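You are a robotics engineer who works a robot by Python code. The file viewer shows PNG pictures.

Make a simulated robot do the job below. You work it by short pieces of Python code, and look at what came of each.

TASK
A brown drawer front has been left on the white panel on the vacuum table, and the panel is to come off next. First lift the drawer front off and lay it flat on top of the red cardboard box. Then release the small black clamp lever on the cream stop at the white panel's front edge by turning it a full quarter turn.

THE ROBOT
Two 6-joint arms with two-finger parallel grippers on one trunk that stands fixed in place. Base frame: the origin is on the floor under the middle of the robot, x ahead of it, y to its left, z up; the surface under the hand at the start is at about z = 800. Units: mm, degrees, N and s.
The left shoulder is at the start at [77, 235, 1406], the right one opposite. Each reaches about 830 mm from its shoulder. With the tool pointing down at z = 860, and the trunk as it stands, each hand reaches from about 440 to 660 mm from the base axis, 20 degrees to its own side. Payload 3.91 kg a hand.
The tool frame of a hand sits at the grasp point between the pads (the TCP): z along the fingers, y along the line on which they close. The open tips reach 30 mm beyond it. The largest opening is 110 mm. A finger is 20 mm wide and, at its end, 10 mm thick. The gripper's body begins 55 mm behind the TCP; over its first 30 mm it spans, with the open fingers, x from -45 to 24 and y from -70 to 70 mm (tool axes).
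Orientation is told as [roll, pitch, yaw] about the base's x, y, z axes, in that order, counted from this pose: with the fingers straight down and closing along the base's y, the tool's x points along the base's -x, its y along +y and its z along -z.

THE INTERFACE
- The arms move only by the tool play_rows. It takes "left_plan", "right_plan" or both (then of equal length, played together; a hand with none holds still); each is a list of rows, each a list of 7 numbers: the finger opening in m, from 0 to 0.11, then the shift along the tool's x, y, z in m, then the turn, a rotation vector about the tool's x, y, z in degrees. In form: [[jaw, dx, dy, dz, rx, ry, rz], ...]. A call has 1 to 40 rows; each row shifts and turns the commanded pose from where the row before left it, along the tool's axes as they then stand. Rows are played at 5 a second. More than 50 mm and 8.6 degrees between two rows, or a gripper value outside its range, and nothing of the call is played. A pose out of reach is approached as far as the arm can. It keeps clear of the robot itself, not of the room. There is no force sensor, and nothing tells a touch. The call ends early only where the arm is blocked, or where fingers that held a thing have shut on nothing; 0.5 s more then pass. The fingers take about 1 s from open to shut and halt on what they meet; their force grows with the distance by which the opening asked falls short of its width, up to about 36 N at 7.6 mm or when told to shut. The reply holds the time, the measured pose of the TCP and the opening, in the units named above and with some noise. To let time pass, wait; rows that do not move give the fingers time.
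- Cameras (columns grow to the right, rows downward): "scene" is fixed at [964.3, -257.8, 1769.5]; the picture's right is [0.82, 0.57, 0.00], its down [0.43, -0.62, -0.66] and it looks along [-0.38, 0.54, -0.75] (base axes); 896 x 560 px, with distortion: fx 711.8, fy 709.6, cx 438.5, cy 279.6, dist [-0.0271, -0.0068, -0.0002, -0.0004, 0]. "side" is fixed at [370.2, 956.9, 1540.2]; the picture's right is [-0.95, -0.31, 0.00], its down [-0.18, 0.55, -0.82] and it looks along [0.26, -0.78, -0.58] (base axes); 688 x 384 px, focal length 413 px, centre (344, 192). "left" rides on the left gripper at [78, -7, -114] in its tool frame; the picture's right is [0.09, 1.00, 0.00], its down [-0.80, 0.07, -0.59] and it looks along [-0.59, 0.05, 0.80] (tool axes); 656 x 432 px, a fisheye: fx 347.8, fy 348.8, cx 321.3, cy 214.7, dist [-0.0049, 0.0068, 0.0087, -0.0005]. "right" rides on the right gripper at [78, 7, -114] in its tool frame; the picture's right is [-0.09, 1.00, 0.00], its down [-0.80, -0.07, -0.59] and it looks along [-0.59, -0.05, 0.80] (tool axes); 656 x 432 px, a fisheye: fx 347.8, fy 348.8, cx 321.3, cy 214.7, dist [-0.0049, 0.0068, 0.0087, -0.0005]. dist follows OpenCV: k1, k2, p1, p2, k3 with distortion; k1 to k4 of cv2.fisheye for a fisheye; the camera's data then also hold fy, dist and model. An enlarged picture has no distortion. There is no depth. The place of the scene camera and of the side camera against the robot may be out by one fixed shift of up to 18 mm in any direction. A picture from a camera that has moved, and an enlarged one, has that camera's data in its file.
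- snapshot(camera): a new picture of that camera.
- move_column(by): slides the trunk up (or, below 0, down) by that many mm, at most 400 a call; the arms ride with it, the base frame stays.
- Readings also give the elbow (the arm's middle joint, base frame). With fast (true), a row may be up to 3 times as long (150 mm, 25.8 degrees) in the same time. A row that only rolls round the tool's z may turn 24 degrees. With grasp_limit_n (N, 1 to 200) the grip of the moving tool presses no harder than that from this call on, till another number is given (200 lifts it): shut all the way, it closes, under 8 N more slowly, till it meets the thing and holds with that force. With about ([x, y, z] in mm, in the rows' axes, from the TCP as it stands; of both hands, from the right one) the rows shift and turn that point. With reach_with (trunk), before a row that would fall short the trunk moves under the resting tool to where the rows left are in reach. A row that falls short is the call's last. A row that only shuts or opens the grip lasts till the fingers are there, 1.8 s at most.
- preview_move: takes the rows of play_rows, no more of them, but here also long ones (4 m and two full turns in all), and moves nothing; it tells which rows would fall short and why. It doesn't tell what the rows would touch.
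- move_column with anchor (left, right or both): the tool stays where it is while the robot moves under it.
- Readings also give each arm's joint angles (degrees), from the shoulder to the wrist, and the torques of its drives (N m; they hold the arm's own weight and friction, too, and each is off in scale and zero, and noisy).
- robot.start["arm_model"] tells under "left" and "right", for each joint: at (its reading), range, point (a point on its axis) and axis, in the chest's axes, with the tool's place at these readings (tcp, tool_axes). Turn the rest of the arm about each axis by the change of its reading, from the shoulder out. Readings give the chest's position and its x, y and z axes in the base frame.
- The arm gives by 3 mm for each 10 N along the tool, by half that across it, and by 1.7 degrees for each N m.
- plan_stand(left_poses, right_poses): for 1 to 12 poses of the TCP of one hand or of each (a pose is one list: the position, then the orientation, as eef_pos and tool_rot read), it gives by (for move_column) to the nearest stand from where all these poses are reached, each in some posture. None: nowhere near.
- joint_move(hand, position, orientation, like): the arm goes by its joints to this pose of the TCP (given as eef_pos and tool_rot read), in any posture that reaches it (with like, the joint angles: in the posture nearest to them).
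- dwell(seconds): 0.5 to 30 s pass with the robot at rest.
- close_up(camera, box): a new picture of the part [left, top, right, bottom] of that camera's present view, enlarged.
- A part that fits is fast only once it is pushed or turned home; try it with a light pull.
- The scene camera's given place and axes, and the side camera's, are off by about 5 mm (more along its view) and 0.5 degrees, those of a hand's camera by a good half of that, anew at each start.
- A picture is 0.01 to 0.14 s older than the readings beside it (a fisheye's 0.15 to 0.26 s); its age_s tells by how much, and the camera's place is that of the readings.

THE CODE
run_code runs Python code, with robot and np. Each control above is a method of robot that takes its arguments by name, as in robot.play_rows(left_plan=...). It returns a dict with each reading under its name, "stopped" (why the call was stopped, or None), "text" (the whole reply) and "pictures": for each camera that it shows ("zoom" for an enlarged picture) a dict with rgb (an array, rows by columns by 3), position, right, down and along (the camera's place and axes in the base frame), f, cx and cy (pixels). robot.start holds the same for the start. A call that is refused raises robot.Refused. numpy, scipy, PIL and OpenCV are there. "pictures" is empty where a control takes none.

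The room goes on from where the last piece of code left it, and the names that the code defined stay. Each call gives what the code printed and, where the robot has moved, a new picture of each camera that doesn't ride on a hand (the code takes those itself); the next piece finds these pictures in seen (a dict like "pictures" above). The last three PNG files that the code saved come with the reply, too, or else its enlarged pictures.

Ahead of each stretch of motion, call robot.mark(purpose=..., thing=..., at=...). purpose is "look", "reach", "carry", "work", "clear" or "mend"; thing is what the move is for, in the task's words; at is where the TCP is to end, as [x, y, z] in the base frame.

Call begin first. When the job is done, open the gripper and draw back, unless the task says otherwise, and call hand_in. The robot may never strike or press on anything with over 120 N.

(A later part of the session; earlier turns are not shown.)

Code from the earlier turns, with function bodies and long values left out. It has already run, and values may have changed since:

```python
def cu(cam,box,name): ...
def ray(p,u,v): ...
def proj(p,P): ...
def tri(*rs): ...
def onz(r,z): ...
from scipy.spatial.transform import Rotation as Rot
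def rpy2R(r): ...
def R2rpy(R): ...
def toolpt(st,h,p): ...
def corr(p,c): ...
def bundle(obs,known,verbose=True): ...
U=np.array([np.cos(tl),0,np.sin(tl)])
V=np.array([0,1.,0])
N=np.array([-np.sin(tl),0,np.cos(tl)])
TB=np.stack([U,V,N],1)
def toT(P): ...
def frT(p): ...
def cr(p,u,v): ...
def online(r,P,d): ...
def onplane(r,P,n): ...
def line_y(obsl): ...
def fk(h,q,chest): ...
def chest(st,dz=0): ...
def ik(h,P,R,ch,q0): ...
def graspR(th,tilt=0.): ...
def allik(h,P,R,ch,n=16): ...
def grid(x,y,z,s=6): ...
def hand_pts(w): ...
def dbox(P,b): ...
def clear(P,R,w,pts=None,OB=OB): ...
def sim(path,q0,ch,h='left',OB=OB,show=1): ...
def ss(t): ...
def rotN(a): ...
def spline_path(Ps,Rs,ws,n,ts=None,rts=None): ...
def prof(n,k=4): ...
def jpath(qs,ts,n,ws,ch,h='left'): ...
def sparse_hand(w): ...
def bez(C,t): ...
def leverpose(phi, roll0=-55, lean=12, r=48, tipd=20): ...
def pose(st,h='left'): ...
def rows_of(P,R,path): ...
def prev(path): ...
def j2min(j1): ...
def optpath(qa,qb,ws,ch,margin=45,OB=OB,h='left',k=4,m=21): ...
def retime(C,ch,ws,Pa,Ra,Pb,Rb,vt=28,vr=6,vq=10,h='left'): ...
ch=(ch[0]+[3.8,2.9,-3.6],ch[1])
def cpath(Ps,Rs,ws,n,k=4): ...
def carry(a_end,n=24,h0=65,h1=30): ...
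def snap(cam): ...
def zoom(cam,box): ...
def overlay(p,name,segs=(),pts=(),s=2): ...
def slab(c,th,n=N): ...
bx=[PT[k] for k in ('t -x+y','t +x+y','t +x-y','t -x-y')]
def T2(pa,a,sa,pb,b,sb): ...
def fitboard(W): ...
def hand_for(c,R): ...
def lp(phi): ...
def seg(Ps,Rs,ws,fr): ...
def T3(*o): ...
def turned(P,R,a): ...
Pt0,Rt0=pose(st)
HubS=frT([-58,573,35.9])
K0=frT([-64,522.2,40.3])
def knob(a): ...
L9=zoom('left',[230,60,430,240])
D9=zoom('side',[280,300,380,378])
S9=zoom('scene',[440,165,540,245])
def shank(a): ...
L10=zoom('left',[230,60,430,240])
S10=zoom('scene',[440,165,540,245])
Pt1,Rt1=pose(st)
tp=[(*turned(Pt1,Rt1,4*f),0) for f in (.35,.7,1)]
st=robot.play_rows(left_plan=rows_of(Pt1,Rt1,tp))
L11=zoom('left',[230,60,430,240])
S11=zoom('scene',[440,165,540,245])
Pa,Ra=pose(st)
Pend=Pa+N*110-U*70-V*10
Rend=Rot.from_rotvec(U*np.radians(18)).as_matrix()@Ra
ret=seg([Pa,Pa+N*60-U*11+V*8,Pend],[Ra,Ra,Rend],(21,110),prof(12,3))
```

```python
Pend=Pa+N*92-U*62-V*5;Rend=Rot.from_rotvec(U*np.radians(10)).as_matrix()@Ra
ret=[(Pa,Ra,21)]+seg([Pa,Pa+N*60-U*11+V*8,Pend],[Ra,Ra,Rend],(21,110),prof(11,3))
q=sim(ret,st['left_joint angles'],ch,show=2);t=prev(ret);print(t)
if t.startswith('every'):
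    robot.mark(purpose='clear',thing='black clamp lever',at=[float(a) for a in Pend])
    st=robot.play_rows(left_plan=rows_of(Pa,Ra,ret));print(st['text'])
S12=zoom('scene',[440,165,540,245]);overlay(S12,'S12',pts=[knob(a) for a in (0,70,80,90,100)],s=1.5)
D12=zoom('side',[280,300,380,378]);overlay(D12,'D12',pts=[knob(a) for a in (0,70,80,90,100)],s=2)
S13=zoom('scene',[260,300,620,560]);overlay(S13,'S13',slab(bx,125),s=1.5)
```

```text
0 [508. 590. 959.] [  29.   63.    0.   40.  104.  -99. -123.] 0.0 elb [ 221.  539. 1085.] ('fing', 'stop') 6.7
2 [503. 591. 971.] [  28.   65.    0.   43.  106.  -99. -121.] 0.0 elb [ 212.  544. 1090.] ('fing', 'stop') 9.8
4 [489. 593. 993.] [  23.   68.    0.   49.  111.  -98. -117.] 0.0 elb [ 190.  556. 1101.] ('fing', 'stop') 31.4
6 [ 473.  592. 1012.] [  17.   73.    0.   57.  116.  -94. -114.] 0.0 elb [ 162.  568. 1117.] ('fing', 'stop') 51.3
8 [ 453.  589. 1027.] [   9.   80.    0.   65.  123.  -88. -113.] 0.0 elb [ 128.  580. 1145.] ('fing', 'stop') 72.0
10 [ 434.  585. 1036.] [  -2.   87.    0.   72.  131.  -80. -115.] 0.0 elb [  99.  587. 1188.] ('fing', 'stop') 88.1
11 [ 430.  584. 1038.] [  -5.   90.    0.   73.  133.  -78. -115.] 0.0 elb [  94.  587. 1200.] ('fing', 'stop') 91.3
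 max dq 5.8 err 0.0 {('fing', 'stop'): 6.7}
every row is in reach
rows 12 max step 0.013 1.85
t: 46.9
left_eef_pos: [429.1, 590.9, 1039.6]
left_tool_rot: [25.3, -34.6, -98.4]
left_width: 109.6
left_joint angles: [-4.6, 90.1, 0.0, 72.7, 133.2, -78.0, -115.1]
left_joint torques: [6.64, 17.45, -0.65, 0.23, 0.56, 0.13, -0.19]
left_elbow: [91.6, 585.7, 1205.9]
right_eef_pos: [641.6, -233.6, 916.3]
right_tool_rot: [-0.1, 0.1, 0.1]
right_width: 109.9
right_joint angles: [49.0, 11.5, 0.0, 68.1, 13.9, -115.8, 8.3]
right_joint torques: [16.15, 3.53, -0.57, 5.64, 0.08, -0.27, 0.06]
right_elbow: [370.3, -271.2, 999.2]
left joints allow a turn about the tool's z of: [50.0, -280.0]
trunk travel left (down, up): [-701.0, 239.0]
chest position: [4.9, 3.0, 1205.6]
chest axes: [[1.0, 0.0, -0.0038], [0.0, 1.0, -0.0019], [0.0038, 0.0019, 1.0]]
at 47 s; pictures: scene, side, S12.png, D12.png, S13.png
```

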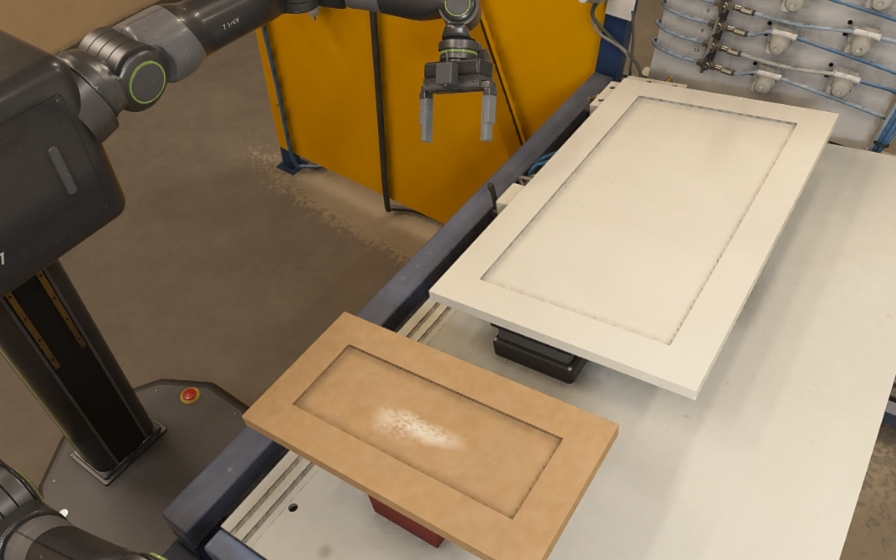

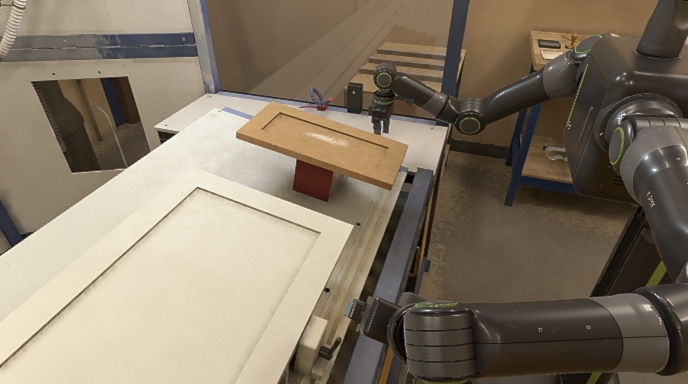

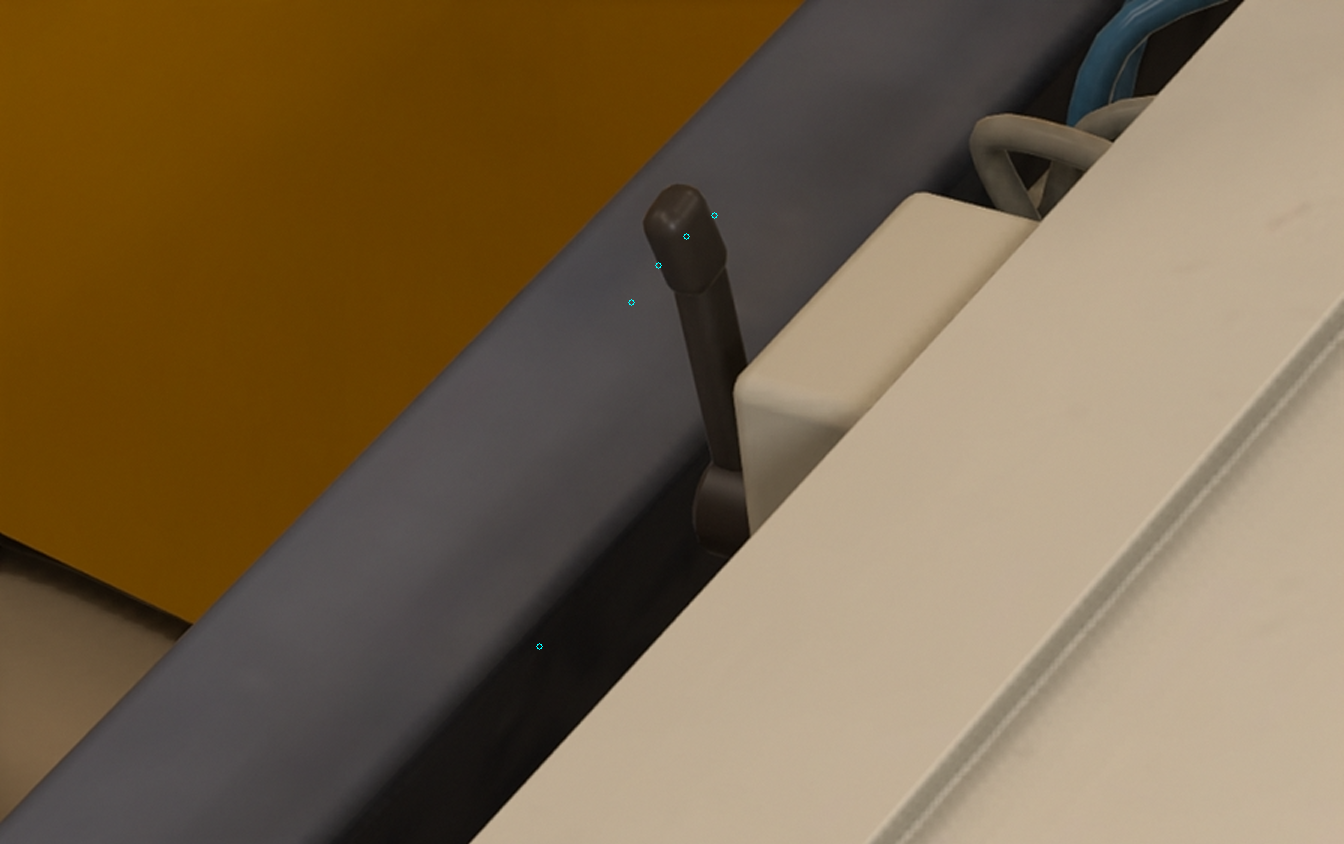

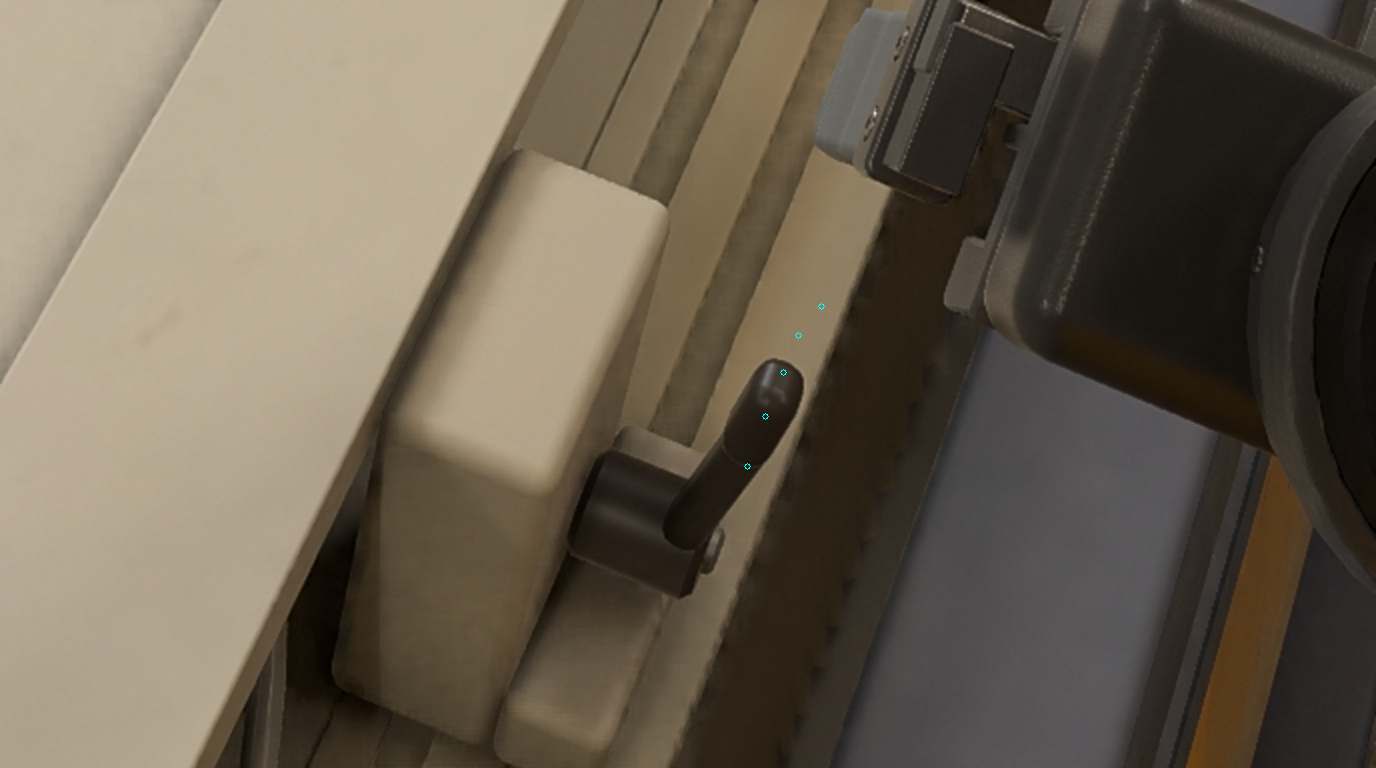

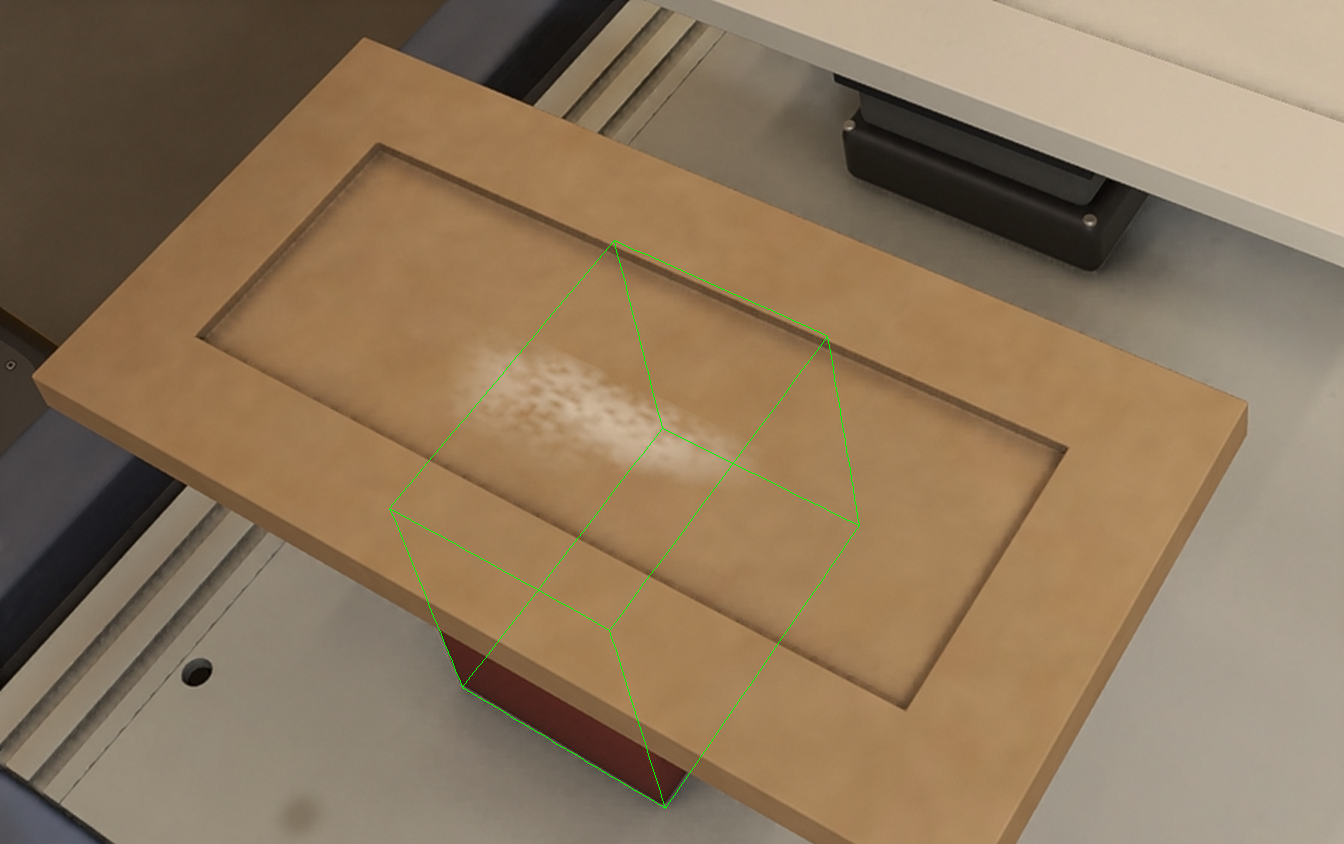

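Request:
hand_in()

```text
Handed in.
```

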